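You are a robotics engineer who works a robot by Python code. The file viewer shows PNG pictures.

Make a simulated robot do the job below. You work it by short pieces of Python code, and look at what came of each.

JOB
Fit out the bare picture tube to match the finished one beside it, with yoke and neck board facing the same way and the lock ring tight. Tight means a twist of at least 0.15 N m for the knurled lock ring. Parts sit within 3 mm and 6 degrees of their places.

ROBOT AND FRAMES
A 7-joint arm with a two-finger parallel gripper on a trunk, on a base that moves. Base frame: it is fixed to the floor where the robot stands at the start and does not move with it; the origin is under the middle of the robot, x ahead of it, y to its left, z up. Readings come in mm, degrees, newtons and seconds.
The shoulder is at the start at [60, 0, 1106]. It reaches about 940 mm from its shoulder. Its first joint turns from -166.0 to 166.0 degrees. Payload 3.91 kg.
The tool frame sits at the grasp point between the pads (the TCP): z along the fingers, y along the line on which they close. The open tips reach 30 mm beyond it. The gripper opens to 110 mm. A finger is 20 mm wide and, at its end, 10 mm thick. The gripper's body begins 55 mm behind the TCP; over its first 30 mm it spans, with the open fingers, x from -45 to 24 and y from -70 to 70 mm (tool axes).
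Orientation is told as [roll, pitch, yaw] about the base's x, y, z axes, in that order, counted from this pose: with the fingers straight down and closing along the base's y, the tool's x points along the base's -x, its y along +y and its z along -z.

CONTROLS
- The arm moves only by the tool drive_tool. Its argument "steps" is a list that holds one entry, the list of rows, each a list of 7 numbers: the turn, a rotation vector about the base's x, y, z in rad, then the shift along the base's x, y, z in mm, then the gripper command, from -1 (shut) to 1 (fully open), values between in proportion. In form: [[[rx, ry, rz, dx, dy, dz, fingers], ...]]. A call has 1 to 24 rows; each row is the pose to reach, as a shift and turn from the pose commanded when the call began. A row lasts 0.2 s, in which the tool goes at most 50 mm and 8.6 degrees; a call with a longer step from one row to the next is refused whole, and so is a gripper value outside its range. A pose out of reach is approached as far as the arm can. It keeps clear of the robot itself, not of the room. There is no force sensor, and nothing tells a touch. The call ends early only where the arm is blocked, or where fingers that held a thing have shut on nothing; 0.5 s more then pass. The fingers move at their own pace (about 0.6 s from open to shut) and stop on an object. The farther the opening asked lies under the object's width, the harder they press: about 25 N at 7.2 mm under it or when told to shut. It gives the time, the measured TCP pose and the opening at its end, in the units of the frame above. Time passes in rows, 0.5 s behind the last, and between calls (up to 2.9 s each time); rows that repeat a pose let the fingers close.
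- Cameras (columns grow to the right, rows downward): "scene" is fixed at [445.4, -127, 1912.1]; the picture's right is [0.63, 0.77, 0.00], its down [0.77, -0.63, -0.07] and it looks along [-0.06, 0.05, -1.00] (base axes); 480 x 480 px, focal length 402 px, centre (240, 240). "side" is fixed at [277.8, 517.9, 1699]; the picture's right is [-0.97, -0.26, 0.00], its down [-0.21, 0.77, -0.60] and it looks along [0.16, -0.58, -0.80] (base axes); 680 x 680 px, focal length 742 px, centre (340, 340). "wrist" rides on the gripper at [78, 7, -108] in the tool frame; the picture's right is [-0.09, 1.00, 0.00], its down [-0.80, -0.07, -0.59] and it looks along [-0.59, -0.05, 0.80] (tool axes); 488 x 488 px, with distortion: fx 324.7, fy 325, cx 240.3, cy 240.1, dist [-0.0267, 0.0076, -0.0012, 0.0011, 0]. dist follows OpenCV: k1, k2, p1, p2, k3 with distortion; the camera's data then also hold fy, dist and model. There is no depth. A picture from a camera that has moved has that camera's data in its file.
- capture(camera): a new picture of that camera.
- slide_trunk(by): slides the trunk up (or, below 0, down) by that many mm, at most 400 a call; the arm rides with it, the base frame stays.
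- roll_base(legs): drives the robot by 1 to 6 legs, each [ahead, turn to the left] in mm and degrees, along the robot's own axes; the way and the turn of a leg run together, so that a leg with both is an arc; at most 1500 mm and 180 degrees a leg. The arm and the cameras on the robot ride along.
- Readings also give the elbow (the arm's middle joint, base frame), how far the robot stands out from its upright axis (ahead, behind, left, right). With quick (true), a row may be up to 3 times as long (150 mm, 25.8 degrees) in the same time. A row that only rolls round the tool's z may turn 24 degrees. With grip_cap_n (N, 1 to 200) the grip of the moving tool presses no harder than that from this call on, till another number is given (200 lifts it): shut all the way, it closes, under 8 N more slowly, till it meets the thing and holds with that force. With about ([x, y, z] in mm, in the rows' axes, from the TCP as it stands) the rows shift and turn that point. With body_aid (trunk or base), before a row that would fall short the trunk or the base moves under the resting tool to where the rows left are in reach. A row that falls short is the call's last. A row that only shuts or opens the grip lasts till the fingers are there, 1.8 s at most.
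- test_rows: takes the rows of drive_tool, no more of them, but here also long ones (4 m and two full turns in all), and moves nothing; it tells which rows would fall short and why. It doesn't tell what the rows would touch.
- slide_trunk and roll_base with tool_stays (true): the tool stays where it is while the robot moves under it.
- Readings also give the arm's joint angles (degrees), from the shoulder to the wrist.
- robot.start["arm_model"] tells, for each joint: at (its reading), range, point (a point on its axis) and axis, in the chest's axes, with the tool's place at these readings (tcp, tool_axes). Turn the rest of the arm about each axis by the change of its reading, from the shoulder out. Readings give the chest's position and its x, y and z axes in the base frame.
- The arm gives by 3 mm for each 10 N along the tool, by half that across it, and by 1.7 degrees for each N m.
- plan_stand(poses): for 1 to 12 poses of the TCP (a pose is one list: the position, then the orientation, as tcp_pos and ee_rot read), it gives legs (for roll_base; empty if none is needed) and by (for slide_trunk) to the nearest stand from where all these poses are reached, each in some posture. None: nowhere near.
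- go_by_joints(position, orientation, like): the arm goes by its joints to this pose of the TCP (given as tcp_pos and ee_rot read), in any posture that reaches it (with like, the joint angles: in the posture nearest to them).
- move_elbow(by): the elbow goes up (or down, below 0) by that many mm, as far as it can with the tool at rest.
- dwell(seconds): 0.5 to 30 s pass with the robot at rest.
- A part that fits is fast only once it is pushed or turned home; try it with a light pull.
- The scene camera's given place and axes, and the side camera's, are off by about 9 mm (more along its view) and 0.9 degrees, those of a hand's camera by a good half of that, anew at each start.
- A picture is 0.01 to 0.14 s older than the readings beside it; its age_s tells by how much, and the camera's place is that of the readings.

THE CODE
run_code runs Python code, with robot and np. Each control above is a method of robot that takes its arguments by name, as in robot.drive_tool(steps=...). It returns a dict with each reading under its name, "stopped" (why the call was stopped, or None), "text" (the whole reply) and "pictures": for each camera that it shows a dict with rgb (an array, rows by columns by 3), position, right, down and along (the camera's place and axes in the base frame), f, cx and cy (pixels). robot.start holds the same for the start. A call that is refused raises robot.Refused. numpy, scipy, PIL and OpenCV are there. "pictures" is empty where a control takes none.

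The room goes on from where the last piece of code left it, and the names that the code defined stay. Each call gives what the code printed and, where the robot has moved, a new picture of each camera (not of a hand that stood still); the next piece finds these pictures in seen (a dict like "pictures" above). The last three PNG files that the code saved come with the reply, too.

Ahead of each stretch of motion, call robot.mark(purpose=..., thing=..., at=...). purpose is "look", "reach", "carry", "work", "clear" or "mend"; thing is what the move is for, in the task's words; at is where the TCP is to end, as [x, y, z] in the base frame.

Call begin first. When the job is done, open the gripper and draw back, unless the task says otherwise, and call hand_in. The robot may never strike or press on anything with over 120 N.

Request:
begin()

```text
The code runs in /workdir/runs/start0.
time: 0.0
tcp_pos: [231.0, -341.7, 1186.7]
ee_rot: [0.0, 0.0, 0.0]
finger_gap: 110.2
joint angles: [-34.9, -15.2, -86.7, 111.0, -16.1, 70.6, -46.2]
elbow: [0.5, -88.5, 1474.4]
trunk travel left (down, up): [-551.0, 59.0]
robot x, y, heading: [-0.8, 2.8, 0.0]
stands out: [286.0, 250.0, 258.0, 411.0]
chest position: [0.8, -0.3, 1106.8]
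chest axes: [[1.0, 0.0, 0.0], [0.0, 1.0, 0.0], [0.0, 0.0, 1.0]]
at 0 s; pictures: scene, wrist, side
```

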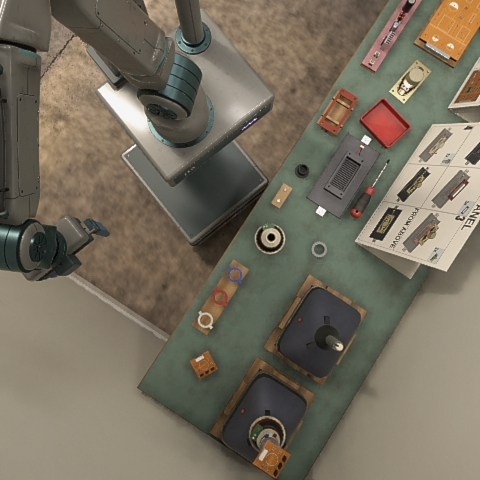

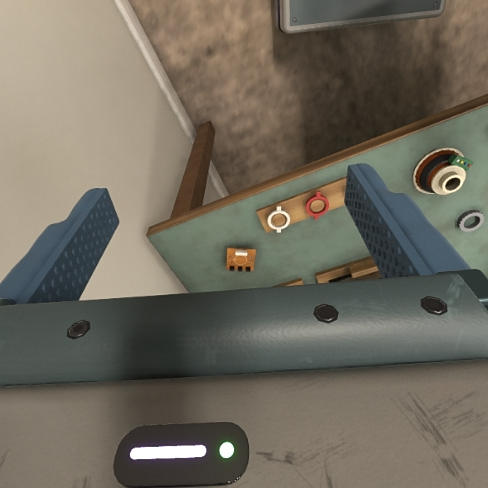

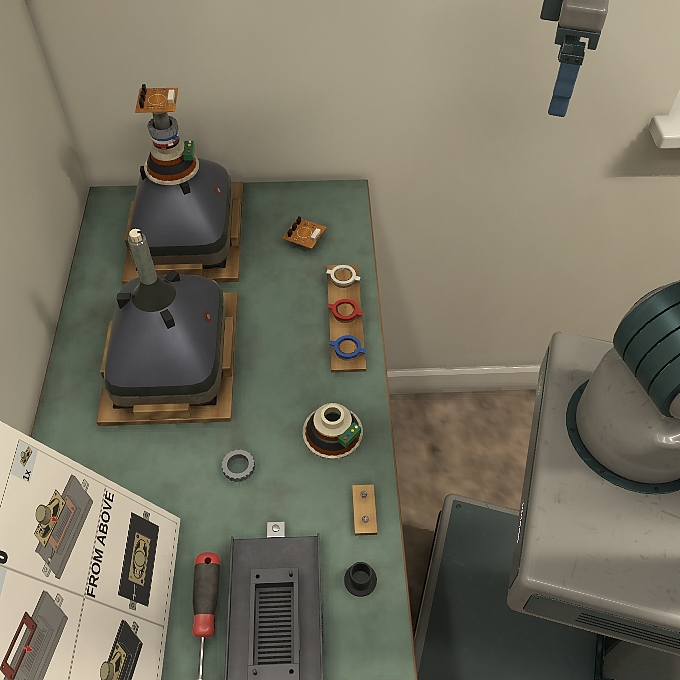

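```python
from PIL import Image
import cv2, os
print(robot.start.keys())
print(robot.start['arm_model'])
P=robot.start['pictures']
for k,v in P.items():
    print(k,{a:b for a,b in v.items() if a!='rgb'})
def crop(pic,box,s,name):
    im=Image.fromarray(np.asarray(pic['rgb'] if isinstance(pic,dict) else pic).astype(np.uint8)).crop(box)
    im=im.resize((im.width*s,im.height*s),Image.BICUBIC); im.save(name)
crop(P['side'],(100,70,270,290),5,'a.png')
crop(P['side'],(90,210,260,430),5,'b.png')
crop(P['side'],(210,200,390,490),4,'c.png')
```

```text
dict_keys(['stopped', 'text', 'time', 'tcp_pos', 'ee_rot', 'finger_gap', 'joint angles', 'elbow', 'trunk travel left (down, up)', 'robot x, y, heading', 'stands out', 'chest position', 'chest axes', 'pictures', 'arm_model'])
{'at': [-34.92, -15.18, -86.71, 111.0, -16.09, 70.61, -46.19], 'range': [[-164.0, 164.0], [-84.0, 118.0], [-147.0, 147.0], [2.0, 147.0], [-164.0, 164.0], [-115.0, 115.0], [-172.0, 172.0]], 'point': [[60.0, 0.0, -159.9], [60.0, 0.0, 0.1], [35.5, -17.0, 110.1], [1.8, -86.6, 367.4], [75.7, -178.9, 364.5], [231.1, -340.9, 285.5], [231.1, -340.9, 215.5]], 'axis': [[0.0, 0.0, -1.0], [-0.5725, 0.8199, 0.0], [-0.2147, -0.1498, 0.9651], [0.7572, 0.5986, 0.2613], [0.6529, -0.6809, -0.3319], [0.7218, 0.6921, -0.0002], [0.0, -0.0003, -1.0]], 'slides': [False, False, False, False, False, False, False], 'tcp': [231.1, -341.0, 80.5], 'tool_axes': [[-1.0, 0.0001, 0.0], [0.0001, 1.0, -0.0003], [0.0, -0.0003, -1.0]]}
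scene {'position': array([ 445.4, -127. , 1912.1]), 'right': array([0.6332, 0.774 , 0.    ]), 'down': array([ 0.772 , -0.6315, -0.0719]), 'along': array([-0.0556,  0.0455, -0.9974]), 'f': 401.7, 'cx': 240.0, 'cy': 240.0, 'age_s': 0.046}
wrist {'position': array([ 152.8, -332.6, 1294.8]), 'right': array([ 0.0879,  0.9961, -0.    ]), 'down': array([ 0.8014, -0.0707,  0.5939]), 'along': array([ 0.5917, -0.0522, -0.8045]), 'f': 324.7, 'cx': 240.3, 'cy': 240.1, 'fy': 325.0, 'dist': array([-0.0267,  0.0076, -0.0012,  0.0011,  0.    ]), 'model': 'radial', 'age_s': 0.034}
side {'position': array([ 277.8,  517.9, 1699. ]), 'right': array([-0.9654, -0.2606,  0.    ]), 'down': array([-0.2081,  0.7708, -0.6021]), 'along': array([ 0.1569, -0.5813, -0.7984]), 'f': 742.4, 'cx': 340.0, 'cy': 340.0, 'age_s': 0.018}
at 0 s; pictures: a.png, b.png, c.png
```

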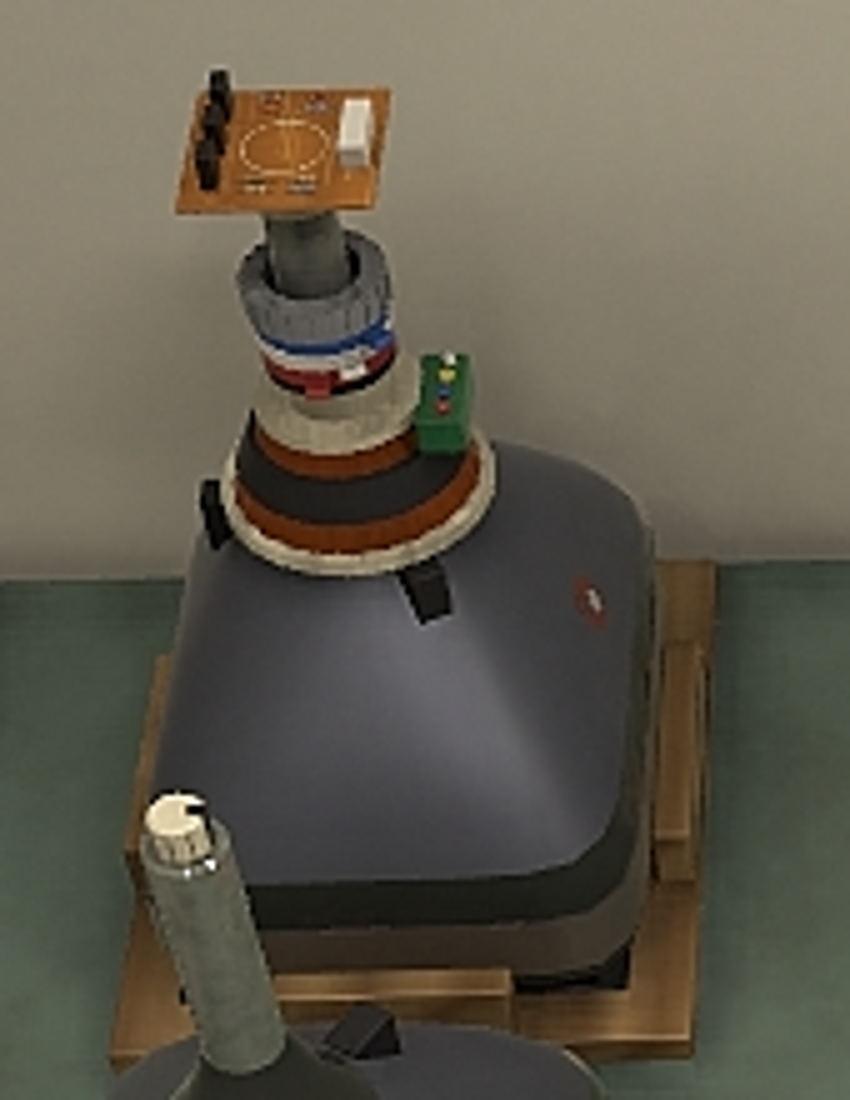

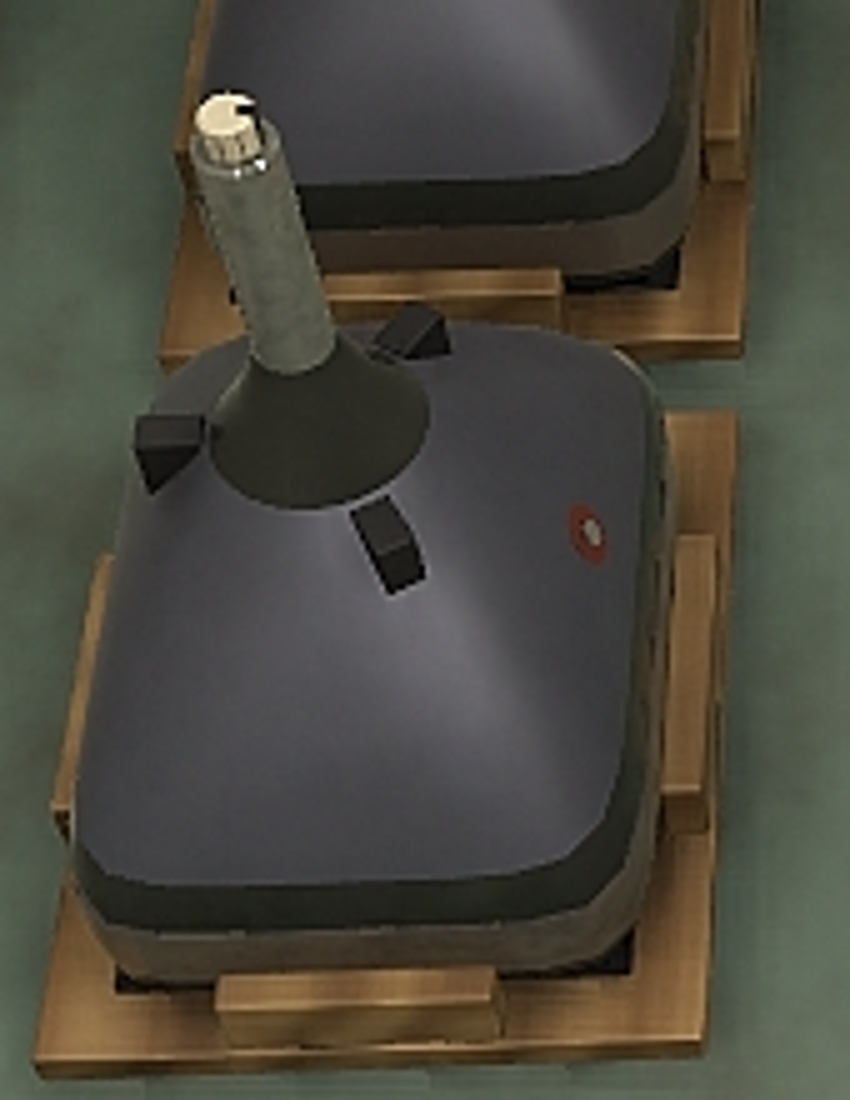

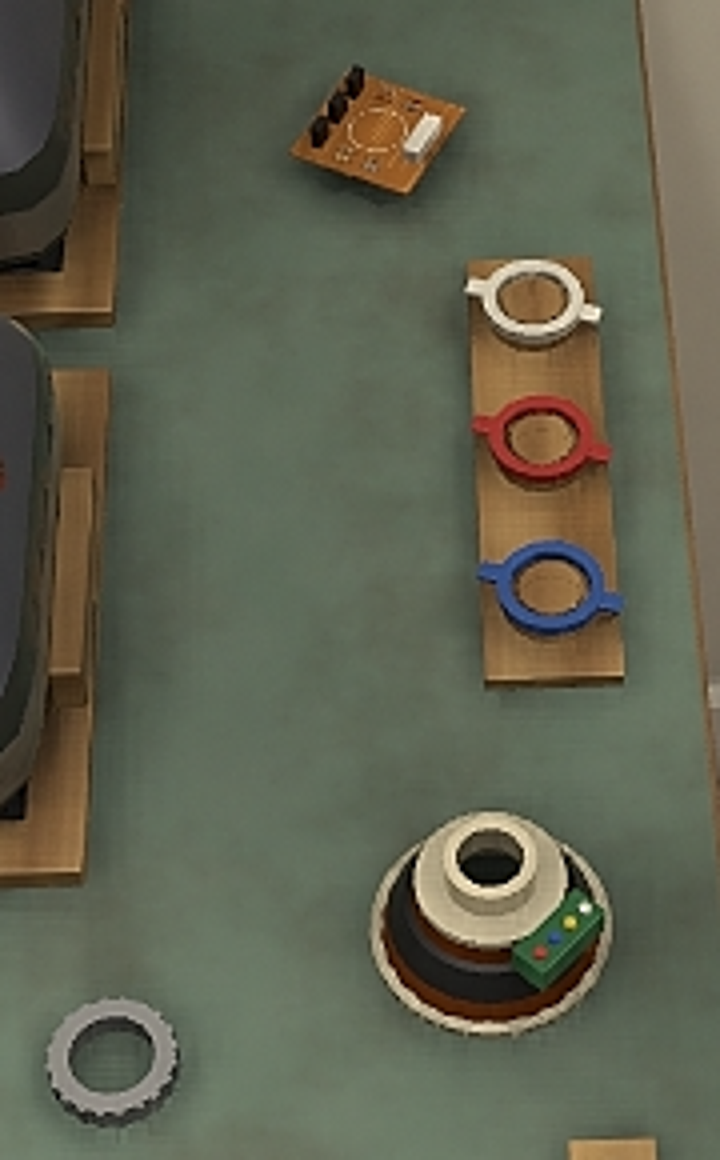

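```python
def avg(cam,n=8):
    ps=[robot.capture(camera=cam)['pictures'][cam] for i in range(n)]
    p=dict(ps[-1]); p['rgb']=np.mean([q['rgb'].astype(float) for q in ps],0); return p
S0=avg('side'); C0=avg('scene'); W0=avg('wrist')
crop(S0,(130,75,210,195),10,'a.png')
crop(S0,(210,390,400,610),5,'b.png')
crop(C0,(170,150,380,480),4,'c.png')
```

```text
at 0 s; pictures: a.png, b.png, c.png
```

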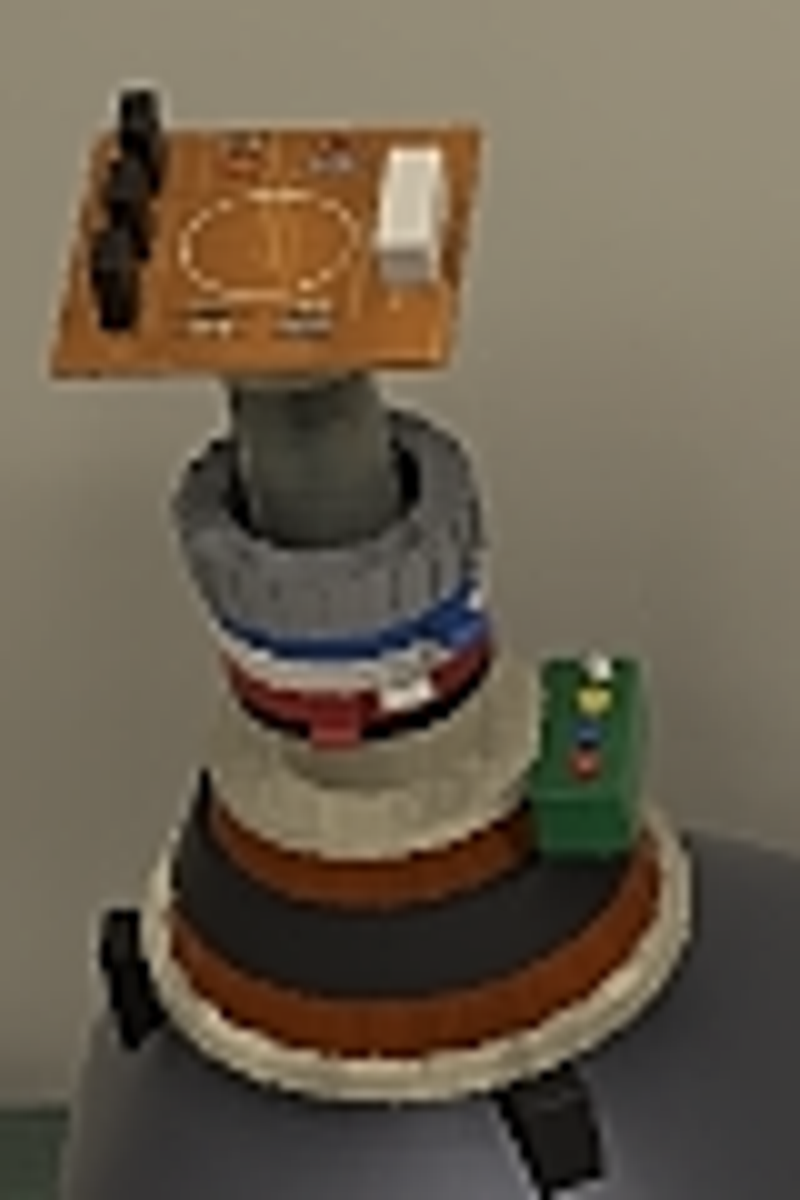

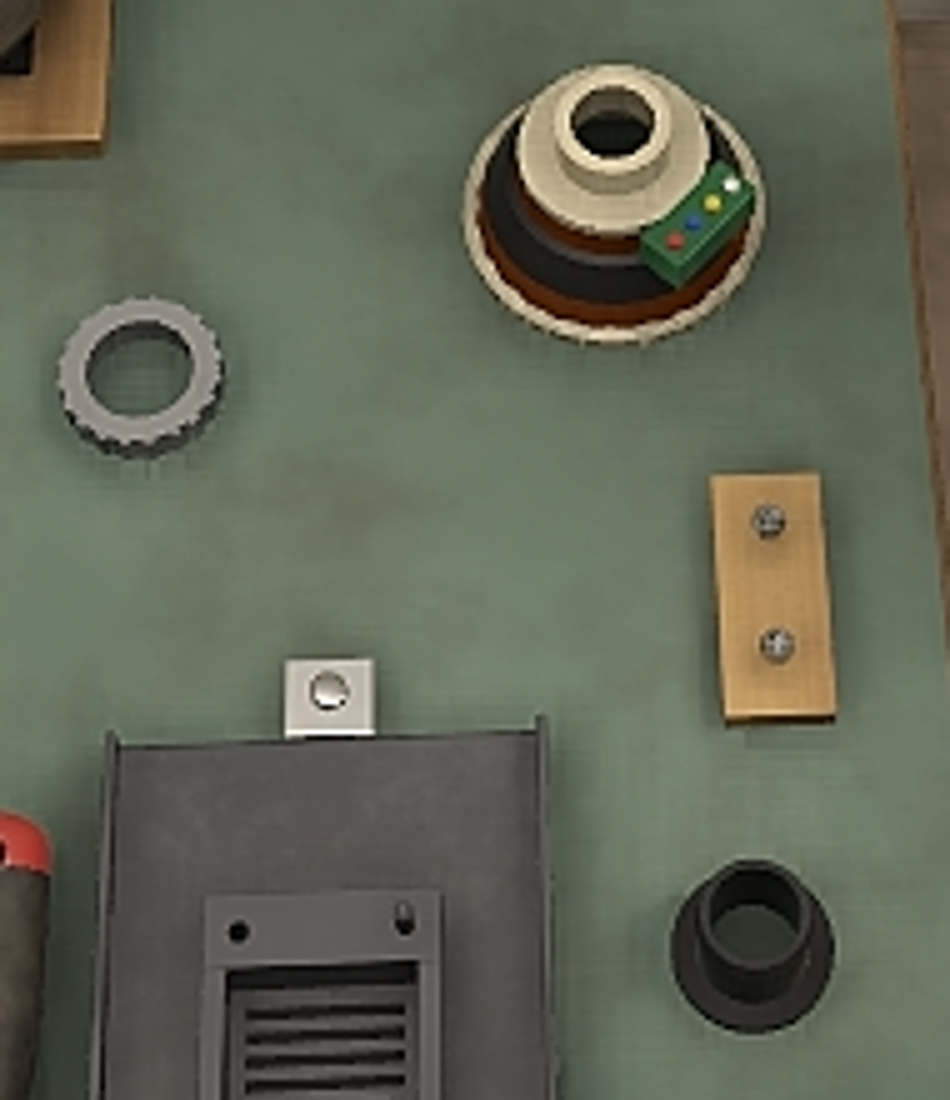

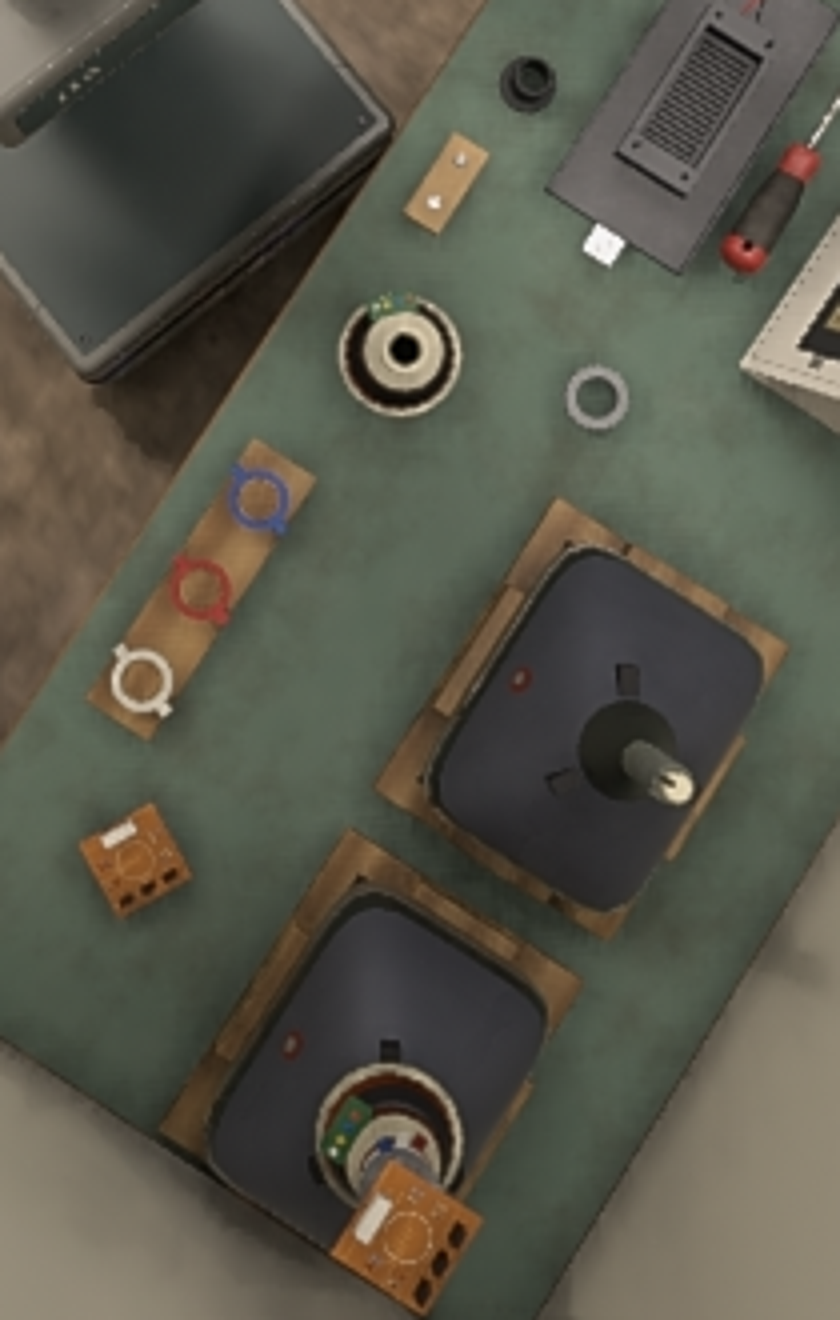

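```python
from scipy.spatial.transform import Rotation as Rot
from scipy.optimize import least_squares
np.set_printoptions(precision=2,suppress=True,linewidth=160)
def camR(p):
    M=np.array([p['right'],p['down'],p['along']]).T
    U,_,Vt=np.linalg.svd(M); return U@Vt
def K_(p): return np.array([[p['f'],0,p['cx']],[0,p.get('fy',p['f']),p['cy']],[0,0,1.]])
def ray(p,uv):
    d=p.get('dist',np.zeros(5))
    x=cv2.undistortPoints(np.array([[uv]],float),K_(p),np.array(d,float))[0,0]
    v=camR(p)@np.array([x[0],x[1],1]); return np.array(p['position'],float),v/np.linalg.norm(v)
def proj(p,X):
    X=np.atleast_2d(X).astype(float); c=(X-np.array(p['position']))@camR(p)
    x=c[:,0]/c[:,2]; y=c[:,1]/c[:,2]
    k1,k2,p1,p2,k3=p.get('dist',np.zeros(5)); r2=x*x+y*y; g=1+k1*r2+k2*r2*r2+k3*r2**3
    xd=x*g+2*p1*x*y+p2*(r2+2*x*x); yd=y*g+p1*(r2+2*y*y)+2*p2*x*y
    return np.stack([p['f']*xd+p['cx'],p.get('fy',p['f'])*yd+p['cy']],1)
def tri(obs):
    A=np.zeros((3,3));b=np.zeros(3);rs=[ray(p,uv) for p,uv in obs]
    for o,d in rs:
        M=np.eye(3)-np.outer(d,d);A+=M;b+=M@o
    X=np.linalg.solve(A,b)
    return X,[round(float(np.linalg.norm(np.cross(X-o,d))),1) for o,d in rs]
def onz(p,uv,z):
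    o,d=ray(p,uv); return o+d*(z-o[2])/d[2]
sc=lambda x,y:(170+x/4,150+y/4)
pts={
'yoke_top':((210+612/5,390+122/5),sc(405,348),(452.5,184)),
'lock':((210+140/5,390+370/5),sc(597,398),(471,220)),
'sleeve_top':((210+754/5,390+914/5),sc(534,75),None),
'white':((210+534/4,200+298/4),sc(141,681),(279,219.5)),
'red':((210+541/4,200+436/4),sc(200,590),(317.5,205.5)),
'blue':((210+551/4,200+585/4),sc(258,499),None),
'board':((210+378/4,200+130/4),sc(135,860),(241,260)),
'tip':((90+226/5,210+116/5),sc(677,789),None),
'refboard':((130+268/10,75+245/10),sc(408,1238),None),
'anode':((90+591/5,210+533/5),sc(519,679),None),
'refanode':((100+592/5,70+601/5),sc(292,1044),None),
'screw1':((210+768/5,390+520/5),sc(434,202),None),
'screw2':((210+777/5,390+644/5),sc(461,159),None),
'tcorner':((368,180),(138.5,389),(147,234)),
}
for k,(a,b,c) in pts.items():
    print(k,*tri([(S0,a),(C0,b)]), *(tri([(S0,a),(C0,b),(W0,c)]) if c else ''))
crop(W0,(200,130,488,300),4,'a.png')
```

```text
yoke_top [430.92  -4.48 803.87] [1.0, 1.0] [429.61  -2.87 806.42] [0.4, 2.8, 2.9]
lock [544.88  83.63 761.55] [1.4, 1.4] [541.7   85.97 762.87] [2.2, 4.9, 6.7]
sleeve_top [338.51 194.86 779.3 ] [0.5, 0.5]
white [ 493.04 -294.44  767.8 ] [2.0, 2.0] [ 492.59 -290.63  774.22] [2.9, 3.1, 2.1]
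red [ 470.36 -222.05  768.64] [1.6, 1.6] [ 469.7  -219.11  773.49] [1.8, 3.0, 2.0]
blue [ 446.92 -149.78  769.65] [1.4, 1.4]
board [ 586.67 -376.23  763.95] [2.3, 2.3] [ 585.75 -371.09  772.76] [4.2, 3.3, 2.6]
tip [ 709.91  -68.66 1025.68] [3.2, 3.2]
refboard [ 794.51 -330.18 1031.79] [4.6, 4.6]
anode [644.57 -90.66 850.47] [2.2, 2.2]
refanode [ 729.16 -352.66  849.72] [3.3, 3.3]
screw1 [362.57  83.4  764.94] [0.8, 0.8]
screw2 [351.19 118.21 766.68] [0.5, 0.5]
tcorner [ 520.95 -568.93  738.09] [5.7, 5.7] [ 520.68 -561.65  747.17] [7.3, 5.6, 3.1]
at 0 s; pictures: a.png
```

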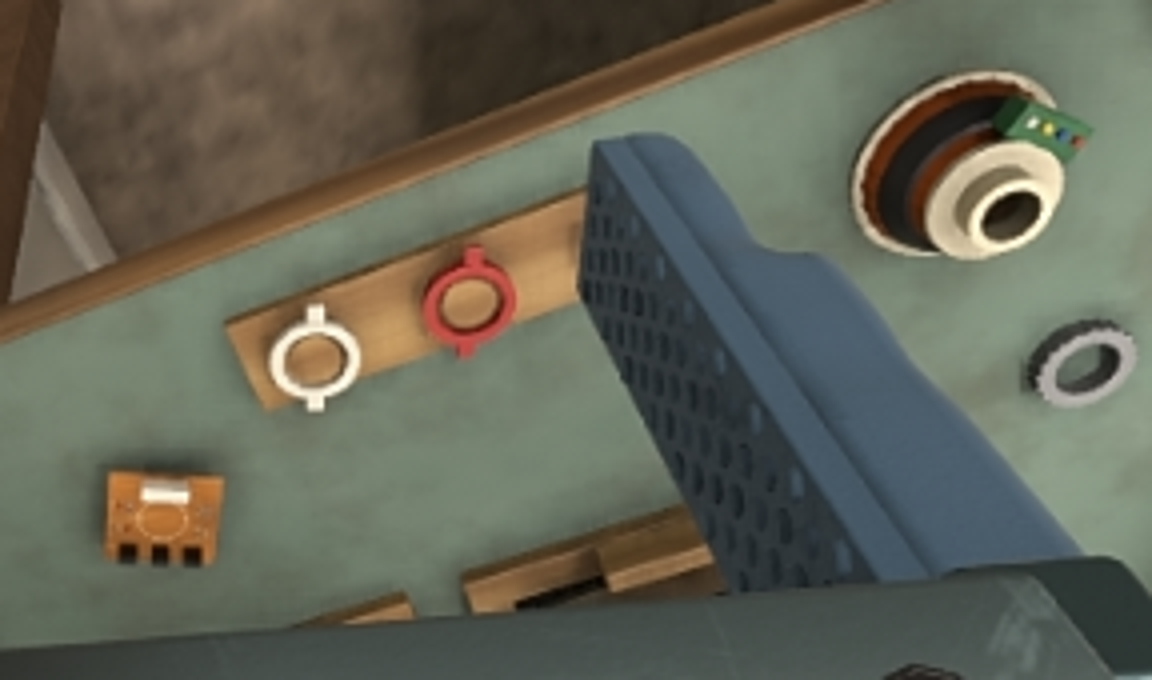

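```python
def circ(c,r,z,n=90):
    t=np.linspace(0,2*np.pi,n,endpoint=False); return np.stack([c[0]+r*np.cos(t),c[1]+r*np.sin(t),np.full(n,z)],1)
def overlay(pic,box,s,curves,name,gain=1.0,gamma=1.0):
    a=np.asarray(pic['rgb']).astype(float)/255; a=np.clip(a**gamma*gain,0,1)*255
    im=Image.fromarray(a.astype(np.uint8)).crop(box)
    im=np.array(im.resize((im.width*s,im.height*s),Image.BICUBIC))
    cols=[(255,0,0),(0,255,0),(0,255,255),(255,255,0),(255,0,255)]
    for i,cv in enumerate(curves):
        uv=(proj(pic,cv)-np.array(box[:2]))*s
        for u,v in uv: cv2.circle(im,(int(u),int(v)),1,cols[i%5],-1)
    Image.fromarray(im).save(name)
def zr(p,c,uv):
    # height on axis c for a centre pixel, and mm per px
    o,d=ray(p,uv); t=np.dot(np.array(c)-o[:2],d[:2])/np.dot(d[:2],d[:2]); X=o+d*t
    return X, np.dot(X-o,p['along'])/p['f']
ref=onz(S0,(130+268/10,75+245/10),1032)[:2]; print(ref)
for n,(x,y),w in [('locktop',(325,495),305),('yoke disc',(375,745),335),('rim',(420,925),545)]:
    X,m=zr(S0,ref,(130+x/10,75+y/10)); print(n,X,w/10*m)
bare=onz(S0,(90+226/5,210+116/5),1026)[:2]; print(bare)
for n,(x,y),w in [('tip',(226,116),62),('neck top',(235,145),84),('neck bot',(293,345),84),('cone',(321,420),220)]:
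    X,m=zr(S0,bare,(90+x/5,210+y/5)); print(n,X,w/5*m)
overlay(S0,(130,75,210,195),10,[circ(ref,21,984),circ(ref,21,974),circ(ref,19,958),circ(ref,26,934),circ(ref,43,897)],'a.png')
y=onz(S0,(210+612/5,390+122/5),804); l=onz(S0,(210+140/5,390+370/5),760); s=onz(S0,(210+754/5,390+914/5),778)
overlay(S0,(210,390,400,610),5,[circ(y,12,804),circ(y,16,804),circ(y,27,792),circ(y,44,752),circ(l,15,760),circ(l,23,760),circ(s,14,778),circ(s,21,751)],'b.png',gamma=0.7)
overlay(S0,(110,215,190,335),10,[circ(bare,7.5,1026),circ(bare,11.25,1014),circ(bare,11.25,935),circ(bare,29,902)],'c.png',gamma=0.7)
```

```text
[ 789.15 -329.67]
locktop [ 789.17 -329.65  987.36] 46.87917679678764
yoke disc [ 790.12 -329.08  939.99] 53.188675059663765
rim [ 789.63 -329.37  903.57] 88.67220394936051
[706.27 -68.59]
tip [ 706.27  -68.59 1026.  ] 15.791909163411225
neck top [ 706.26  -68.6  1015.6 ] 21.583515334653814
neck bot [706.96 -68.09 938.99] 22.96336868222088
cone [705.93 -68.84 906.98] 61.67289999566992
at 0 s; pictures: a.png, b.png, c.png
```

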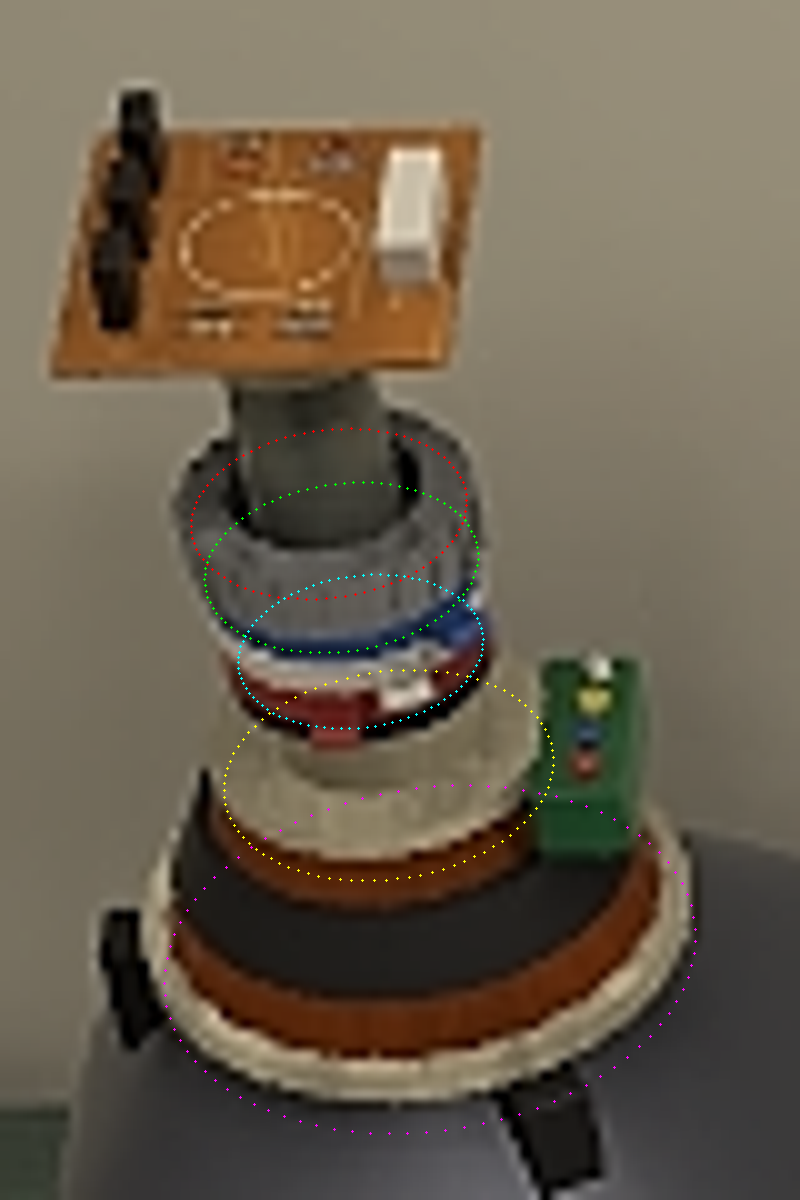

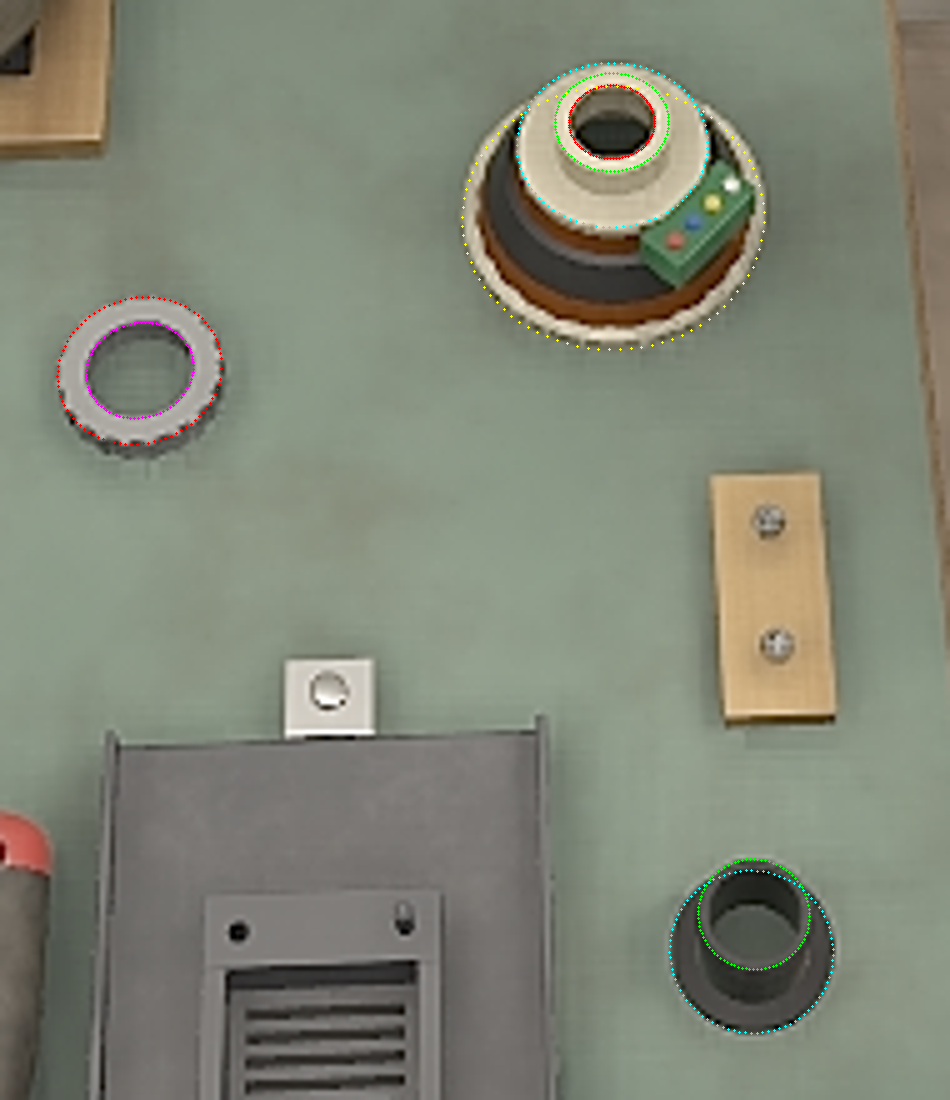

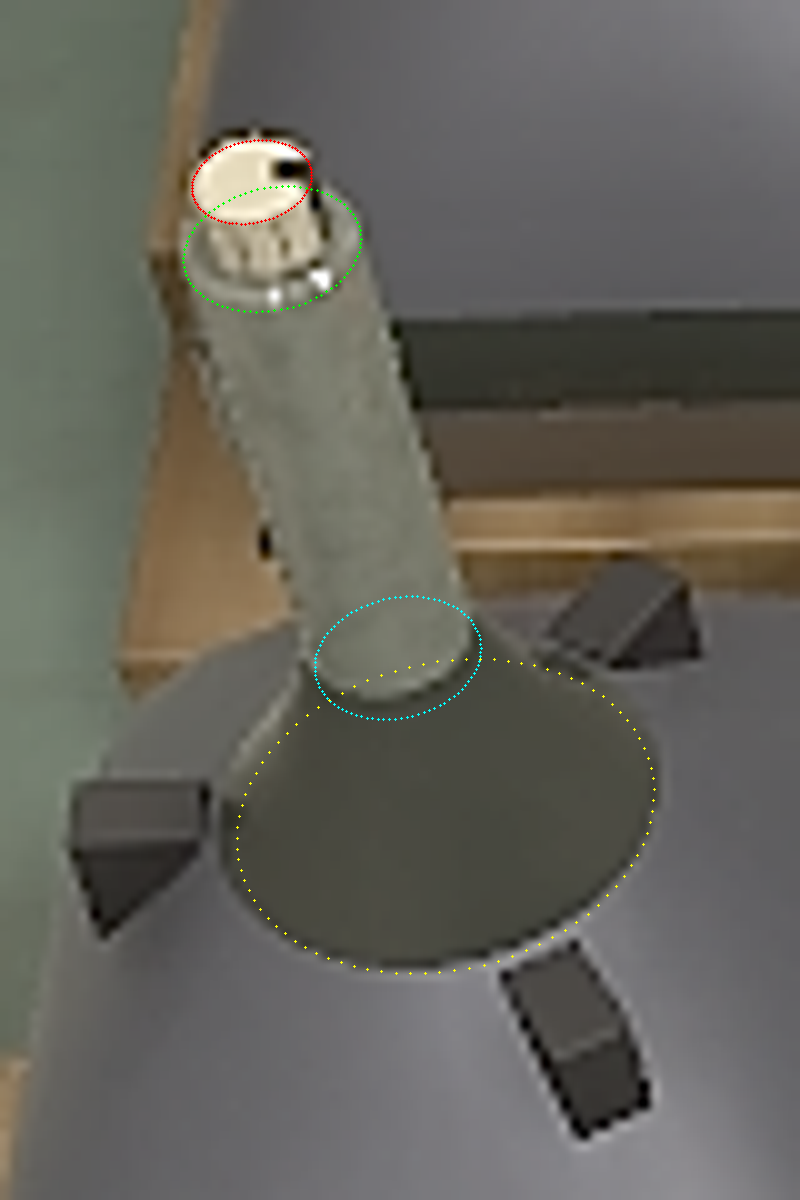

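```python
R0=np.diag([-1.,1,-1])
def Rtool(rpy): return Rot.from_euler('xyz',rpy,degrees=True).as_matrix()@R0
r=robot.capture(camera='wrist'); print(r.keys()); print(r['text'])
tcp=np.array(robot.start['tcp_pos']); Rt=Rtool(robot.start['ee_rot'])
print(Rt.T@(W0['position']-tcp)); print(np.round(Rt.T@camR(W0),4).tolist())
def seg(a,b,n=30): return np.linspace(a,b,n)
def fing(sg,g): return np.vstack([seg([10,sg*g/2,-30],[10,sg*g/2,30]),seg([10,sg*g/2,30],[-10,sg*g/2,30]),seg([-10,sg*g/2,30],[-10,sg*g/2,-30]),seg([10,sg*g/2,30],[10,sg*(g/2+10),30])])
cv=[tcp+fing(s_,110.2)@Rt.T for s_ in(-1,1)]
overlay(W0,(0,160,150,320),6,cv,'a.png',gamma=.7)
overlay(W0,(320,140,488,300),6,cv,'b.png',gamma=.7)
overlay(S0,(315,255,380,380),10,[],'c.png',gamma=.7)
```

```text
dict_keys(['stopped', 'text', 'taken', 'pictures'])
taken
[  78.2    9.1 -108.1]
[[-0.0879, -0.8014, -0.5916], [0.9961, -0.0707, -0.0522], [-0.0, -0.5939, 0.8045]]
at 0 s; pictures: a.png, b.png, c.png
```

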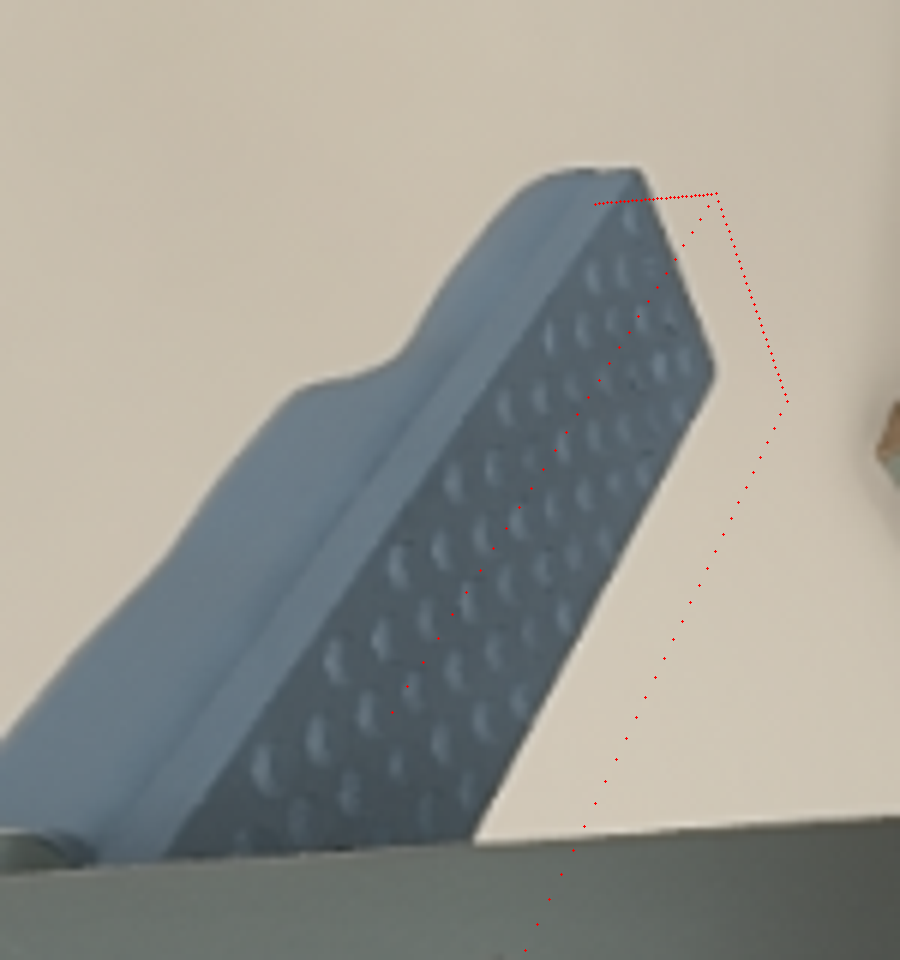

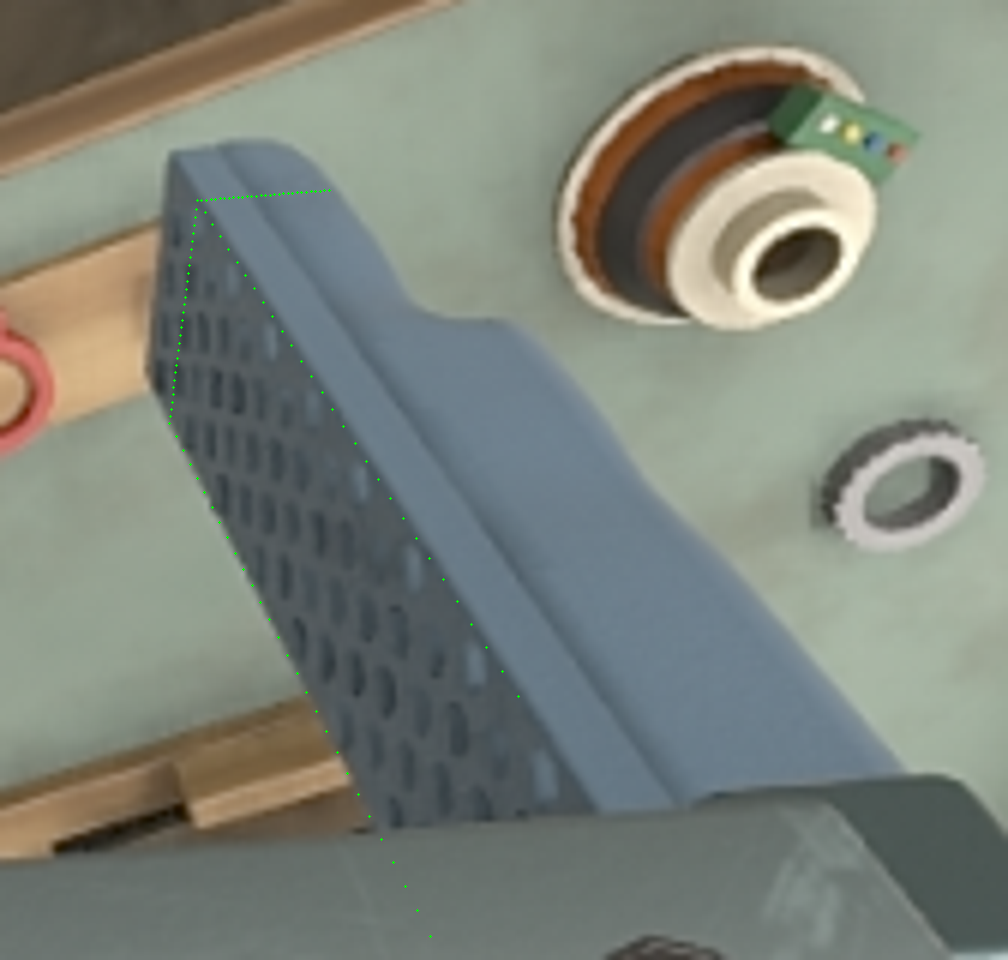

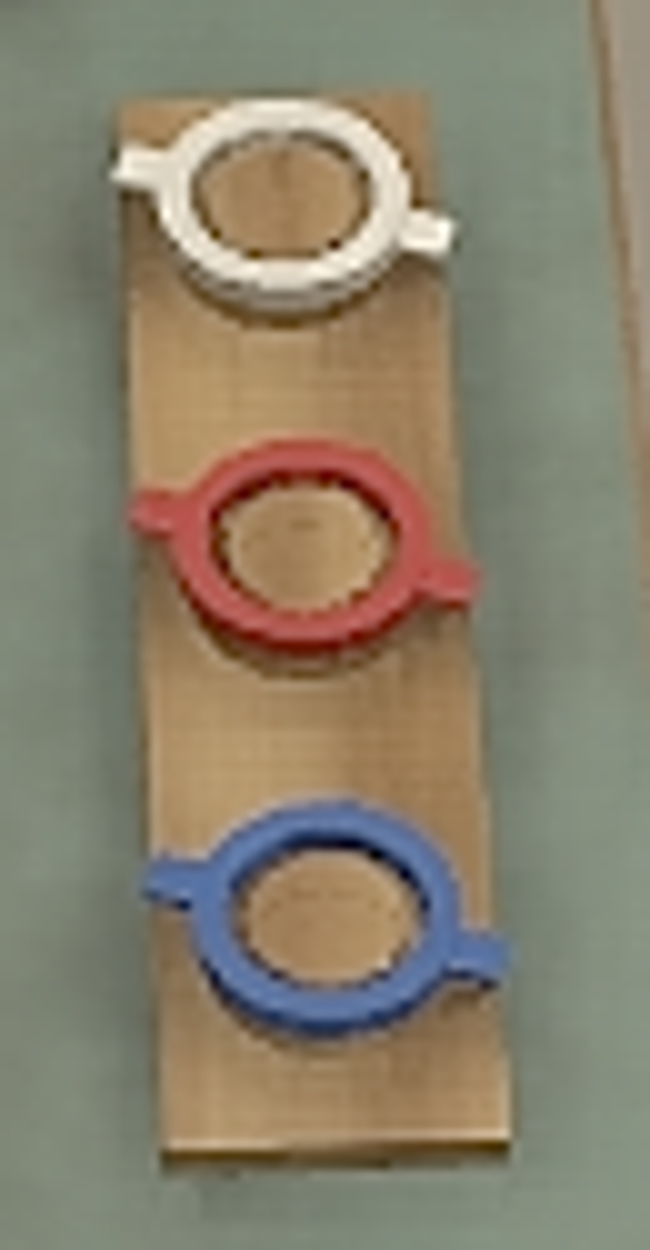

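```python
def ortho(p,c,z,half,s,gamma=0.8):
    # top view: up = +x, left = +y
    n=int(2*half*s); g=(np.arange(n)+.5)/s-half
    U,V=np.meshgrid(g,g); X=np.stack([c[0]-V.ravel(),c[1]-U.ravel(),np.full(n*n,z)],1)
    uv=(proj(p,X)-.5).astype(np.float32).reshape(n,n,2)
    a=cv2.remap(np.asarray(p['rgb']).astype(np.float32),uv[...,0],uv[...,1],cv2.INTER_CUBIC)
    return (np.clip(a/255,0,1)**gamma*255).astype(np.uint8)
def ang(p,a,b,z):
    d=onz(p,b,z)-onz(p,a,z); return round(np.degrees(np.arctan2(d[1],d[0])),1),round(np.linalg.norm(d),1)
f10=lambda x,y:(130+x/10,75+y/10)
print('ref board edges',ang(S0,f10(447,369),f10(52,377),1032),ang(S0,f10(484,124),f10(447,369),1032),ang(S0,f10(484,124),f10(98,130),1032))
print('ref board scene',ang(C0,sc(331,1253),sc(393,1160),1032),ang(C0,sc(393,1160),sc(484,1219),1032),ang(C0,sc(423,1317),sc(484,1219),1032))
print('ref dots',ang(S0,f10(598,667),f10(584,765),943), onz(S0,f10(591,716),943)[:2]-ref)
f5=lambda x,y:(210+x/5,390+y/5)
print('yoke dots',ang(S0,f5(732,185),f5(675,240),795), onz(S0,f5(703.5,212.5),795)-y)
print('bare base',ang(S0,(90+706/5,210+1043/5),(90+33/5,210+1062/5),760),ang(S0,(90+739/5,210+412/5),(90+706/5,210+1043/5),760))
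print('ref base',ang(S0,(90+744/5,210+343/5),(90+160/5,210+358/5),760),ang(S0,(100+716/5,70+562/5),(100+694/5,70+1043/5),760))
print('bare scene',ang(C0,sc(375,790),sc(560,497),760),ang(C0,sc(560,497),sc(789,647),760))
print('ref scene',ang(C0,sc(161,1129),sc(351,828),760),ang(C0,sc(351,828),sc(583,981),760))
g=lambda x,y:(315+x/10,255+y/10)
print('tabs',ang(S0,g(455,235),g(113,165),770),ang(S0,g(480,585),g(130,507),770),ang(S0,g(508,958),g(143,875),770))
Image.fromarray(np.vstack([np.hstack([ortho(S0,ref,943,50,5),ortho(S0,y,795,50,5)]),np.hstack([ortho(C0,(794.5,-330.2),943,50,5),ortho(C0,y,795,50,5)])])).save('a.png')
Image.fromarray(np.vstack([np.hstack([ortho(S0,ref,z,40,5) for z in (962,967,972)]),np.hstack([ortho(C0,(794.5,-330.2),z,40,5) for z in (962,967,972)])])).save('b.png')
```

```text
ref board edges (np.float64(17.0), np.float64(57.6)) (np.float64(107.5), np.float64(60.5)) (np.float64(16.6), np.float64(58.2))
ref board scene (np.float64(106.0), np.float64(57.8)) (np.float64(18.5), np.float64(56.7)) (np.float64(107.5), np.float64(59.5))
ref dots (np.float64(106.9), np.float64(24.3)) [-31.33 -11.63]
yoke dots (np.float64(62.7), np.float64(23.8)) [-30.93  16.42  -9.  ]
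bare base (np.float64(17.0), np.float64(196.3)) (np.float64(107.6), np.float64(243.9))
ref base (np.float64(17.1), np.float64(196.3)) (np.float64(107.8), np.float64(242.6))
bare scene (np.float64(107.8), np.float64(245.2)) (np.float64(17.4), np.float64(193.0))
ref scene (np.float64(107.9), np.float64(244.5)) (np.float64(17.7), np.float64(193.0))
tabs (np.float64(-0.3), np.float64(59.5)) (np.float64(-1.0), np.float64(58.8)) (np.float64(-0.7), np.float64(59.0))
at 0 s; pictures: a.png, b.png
```

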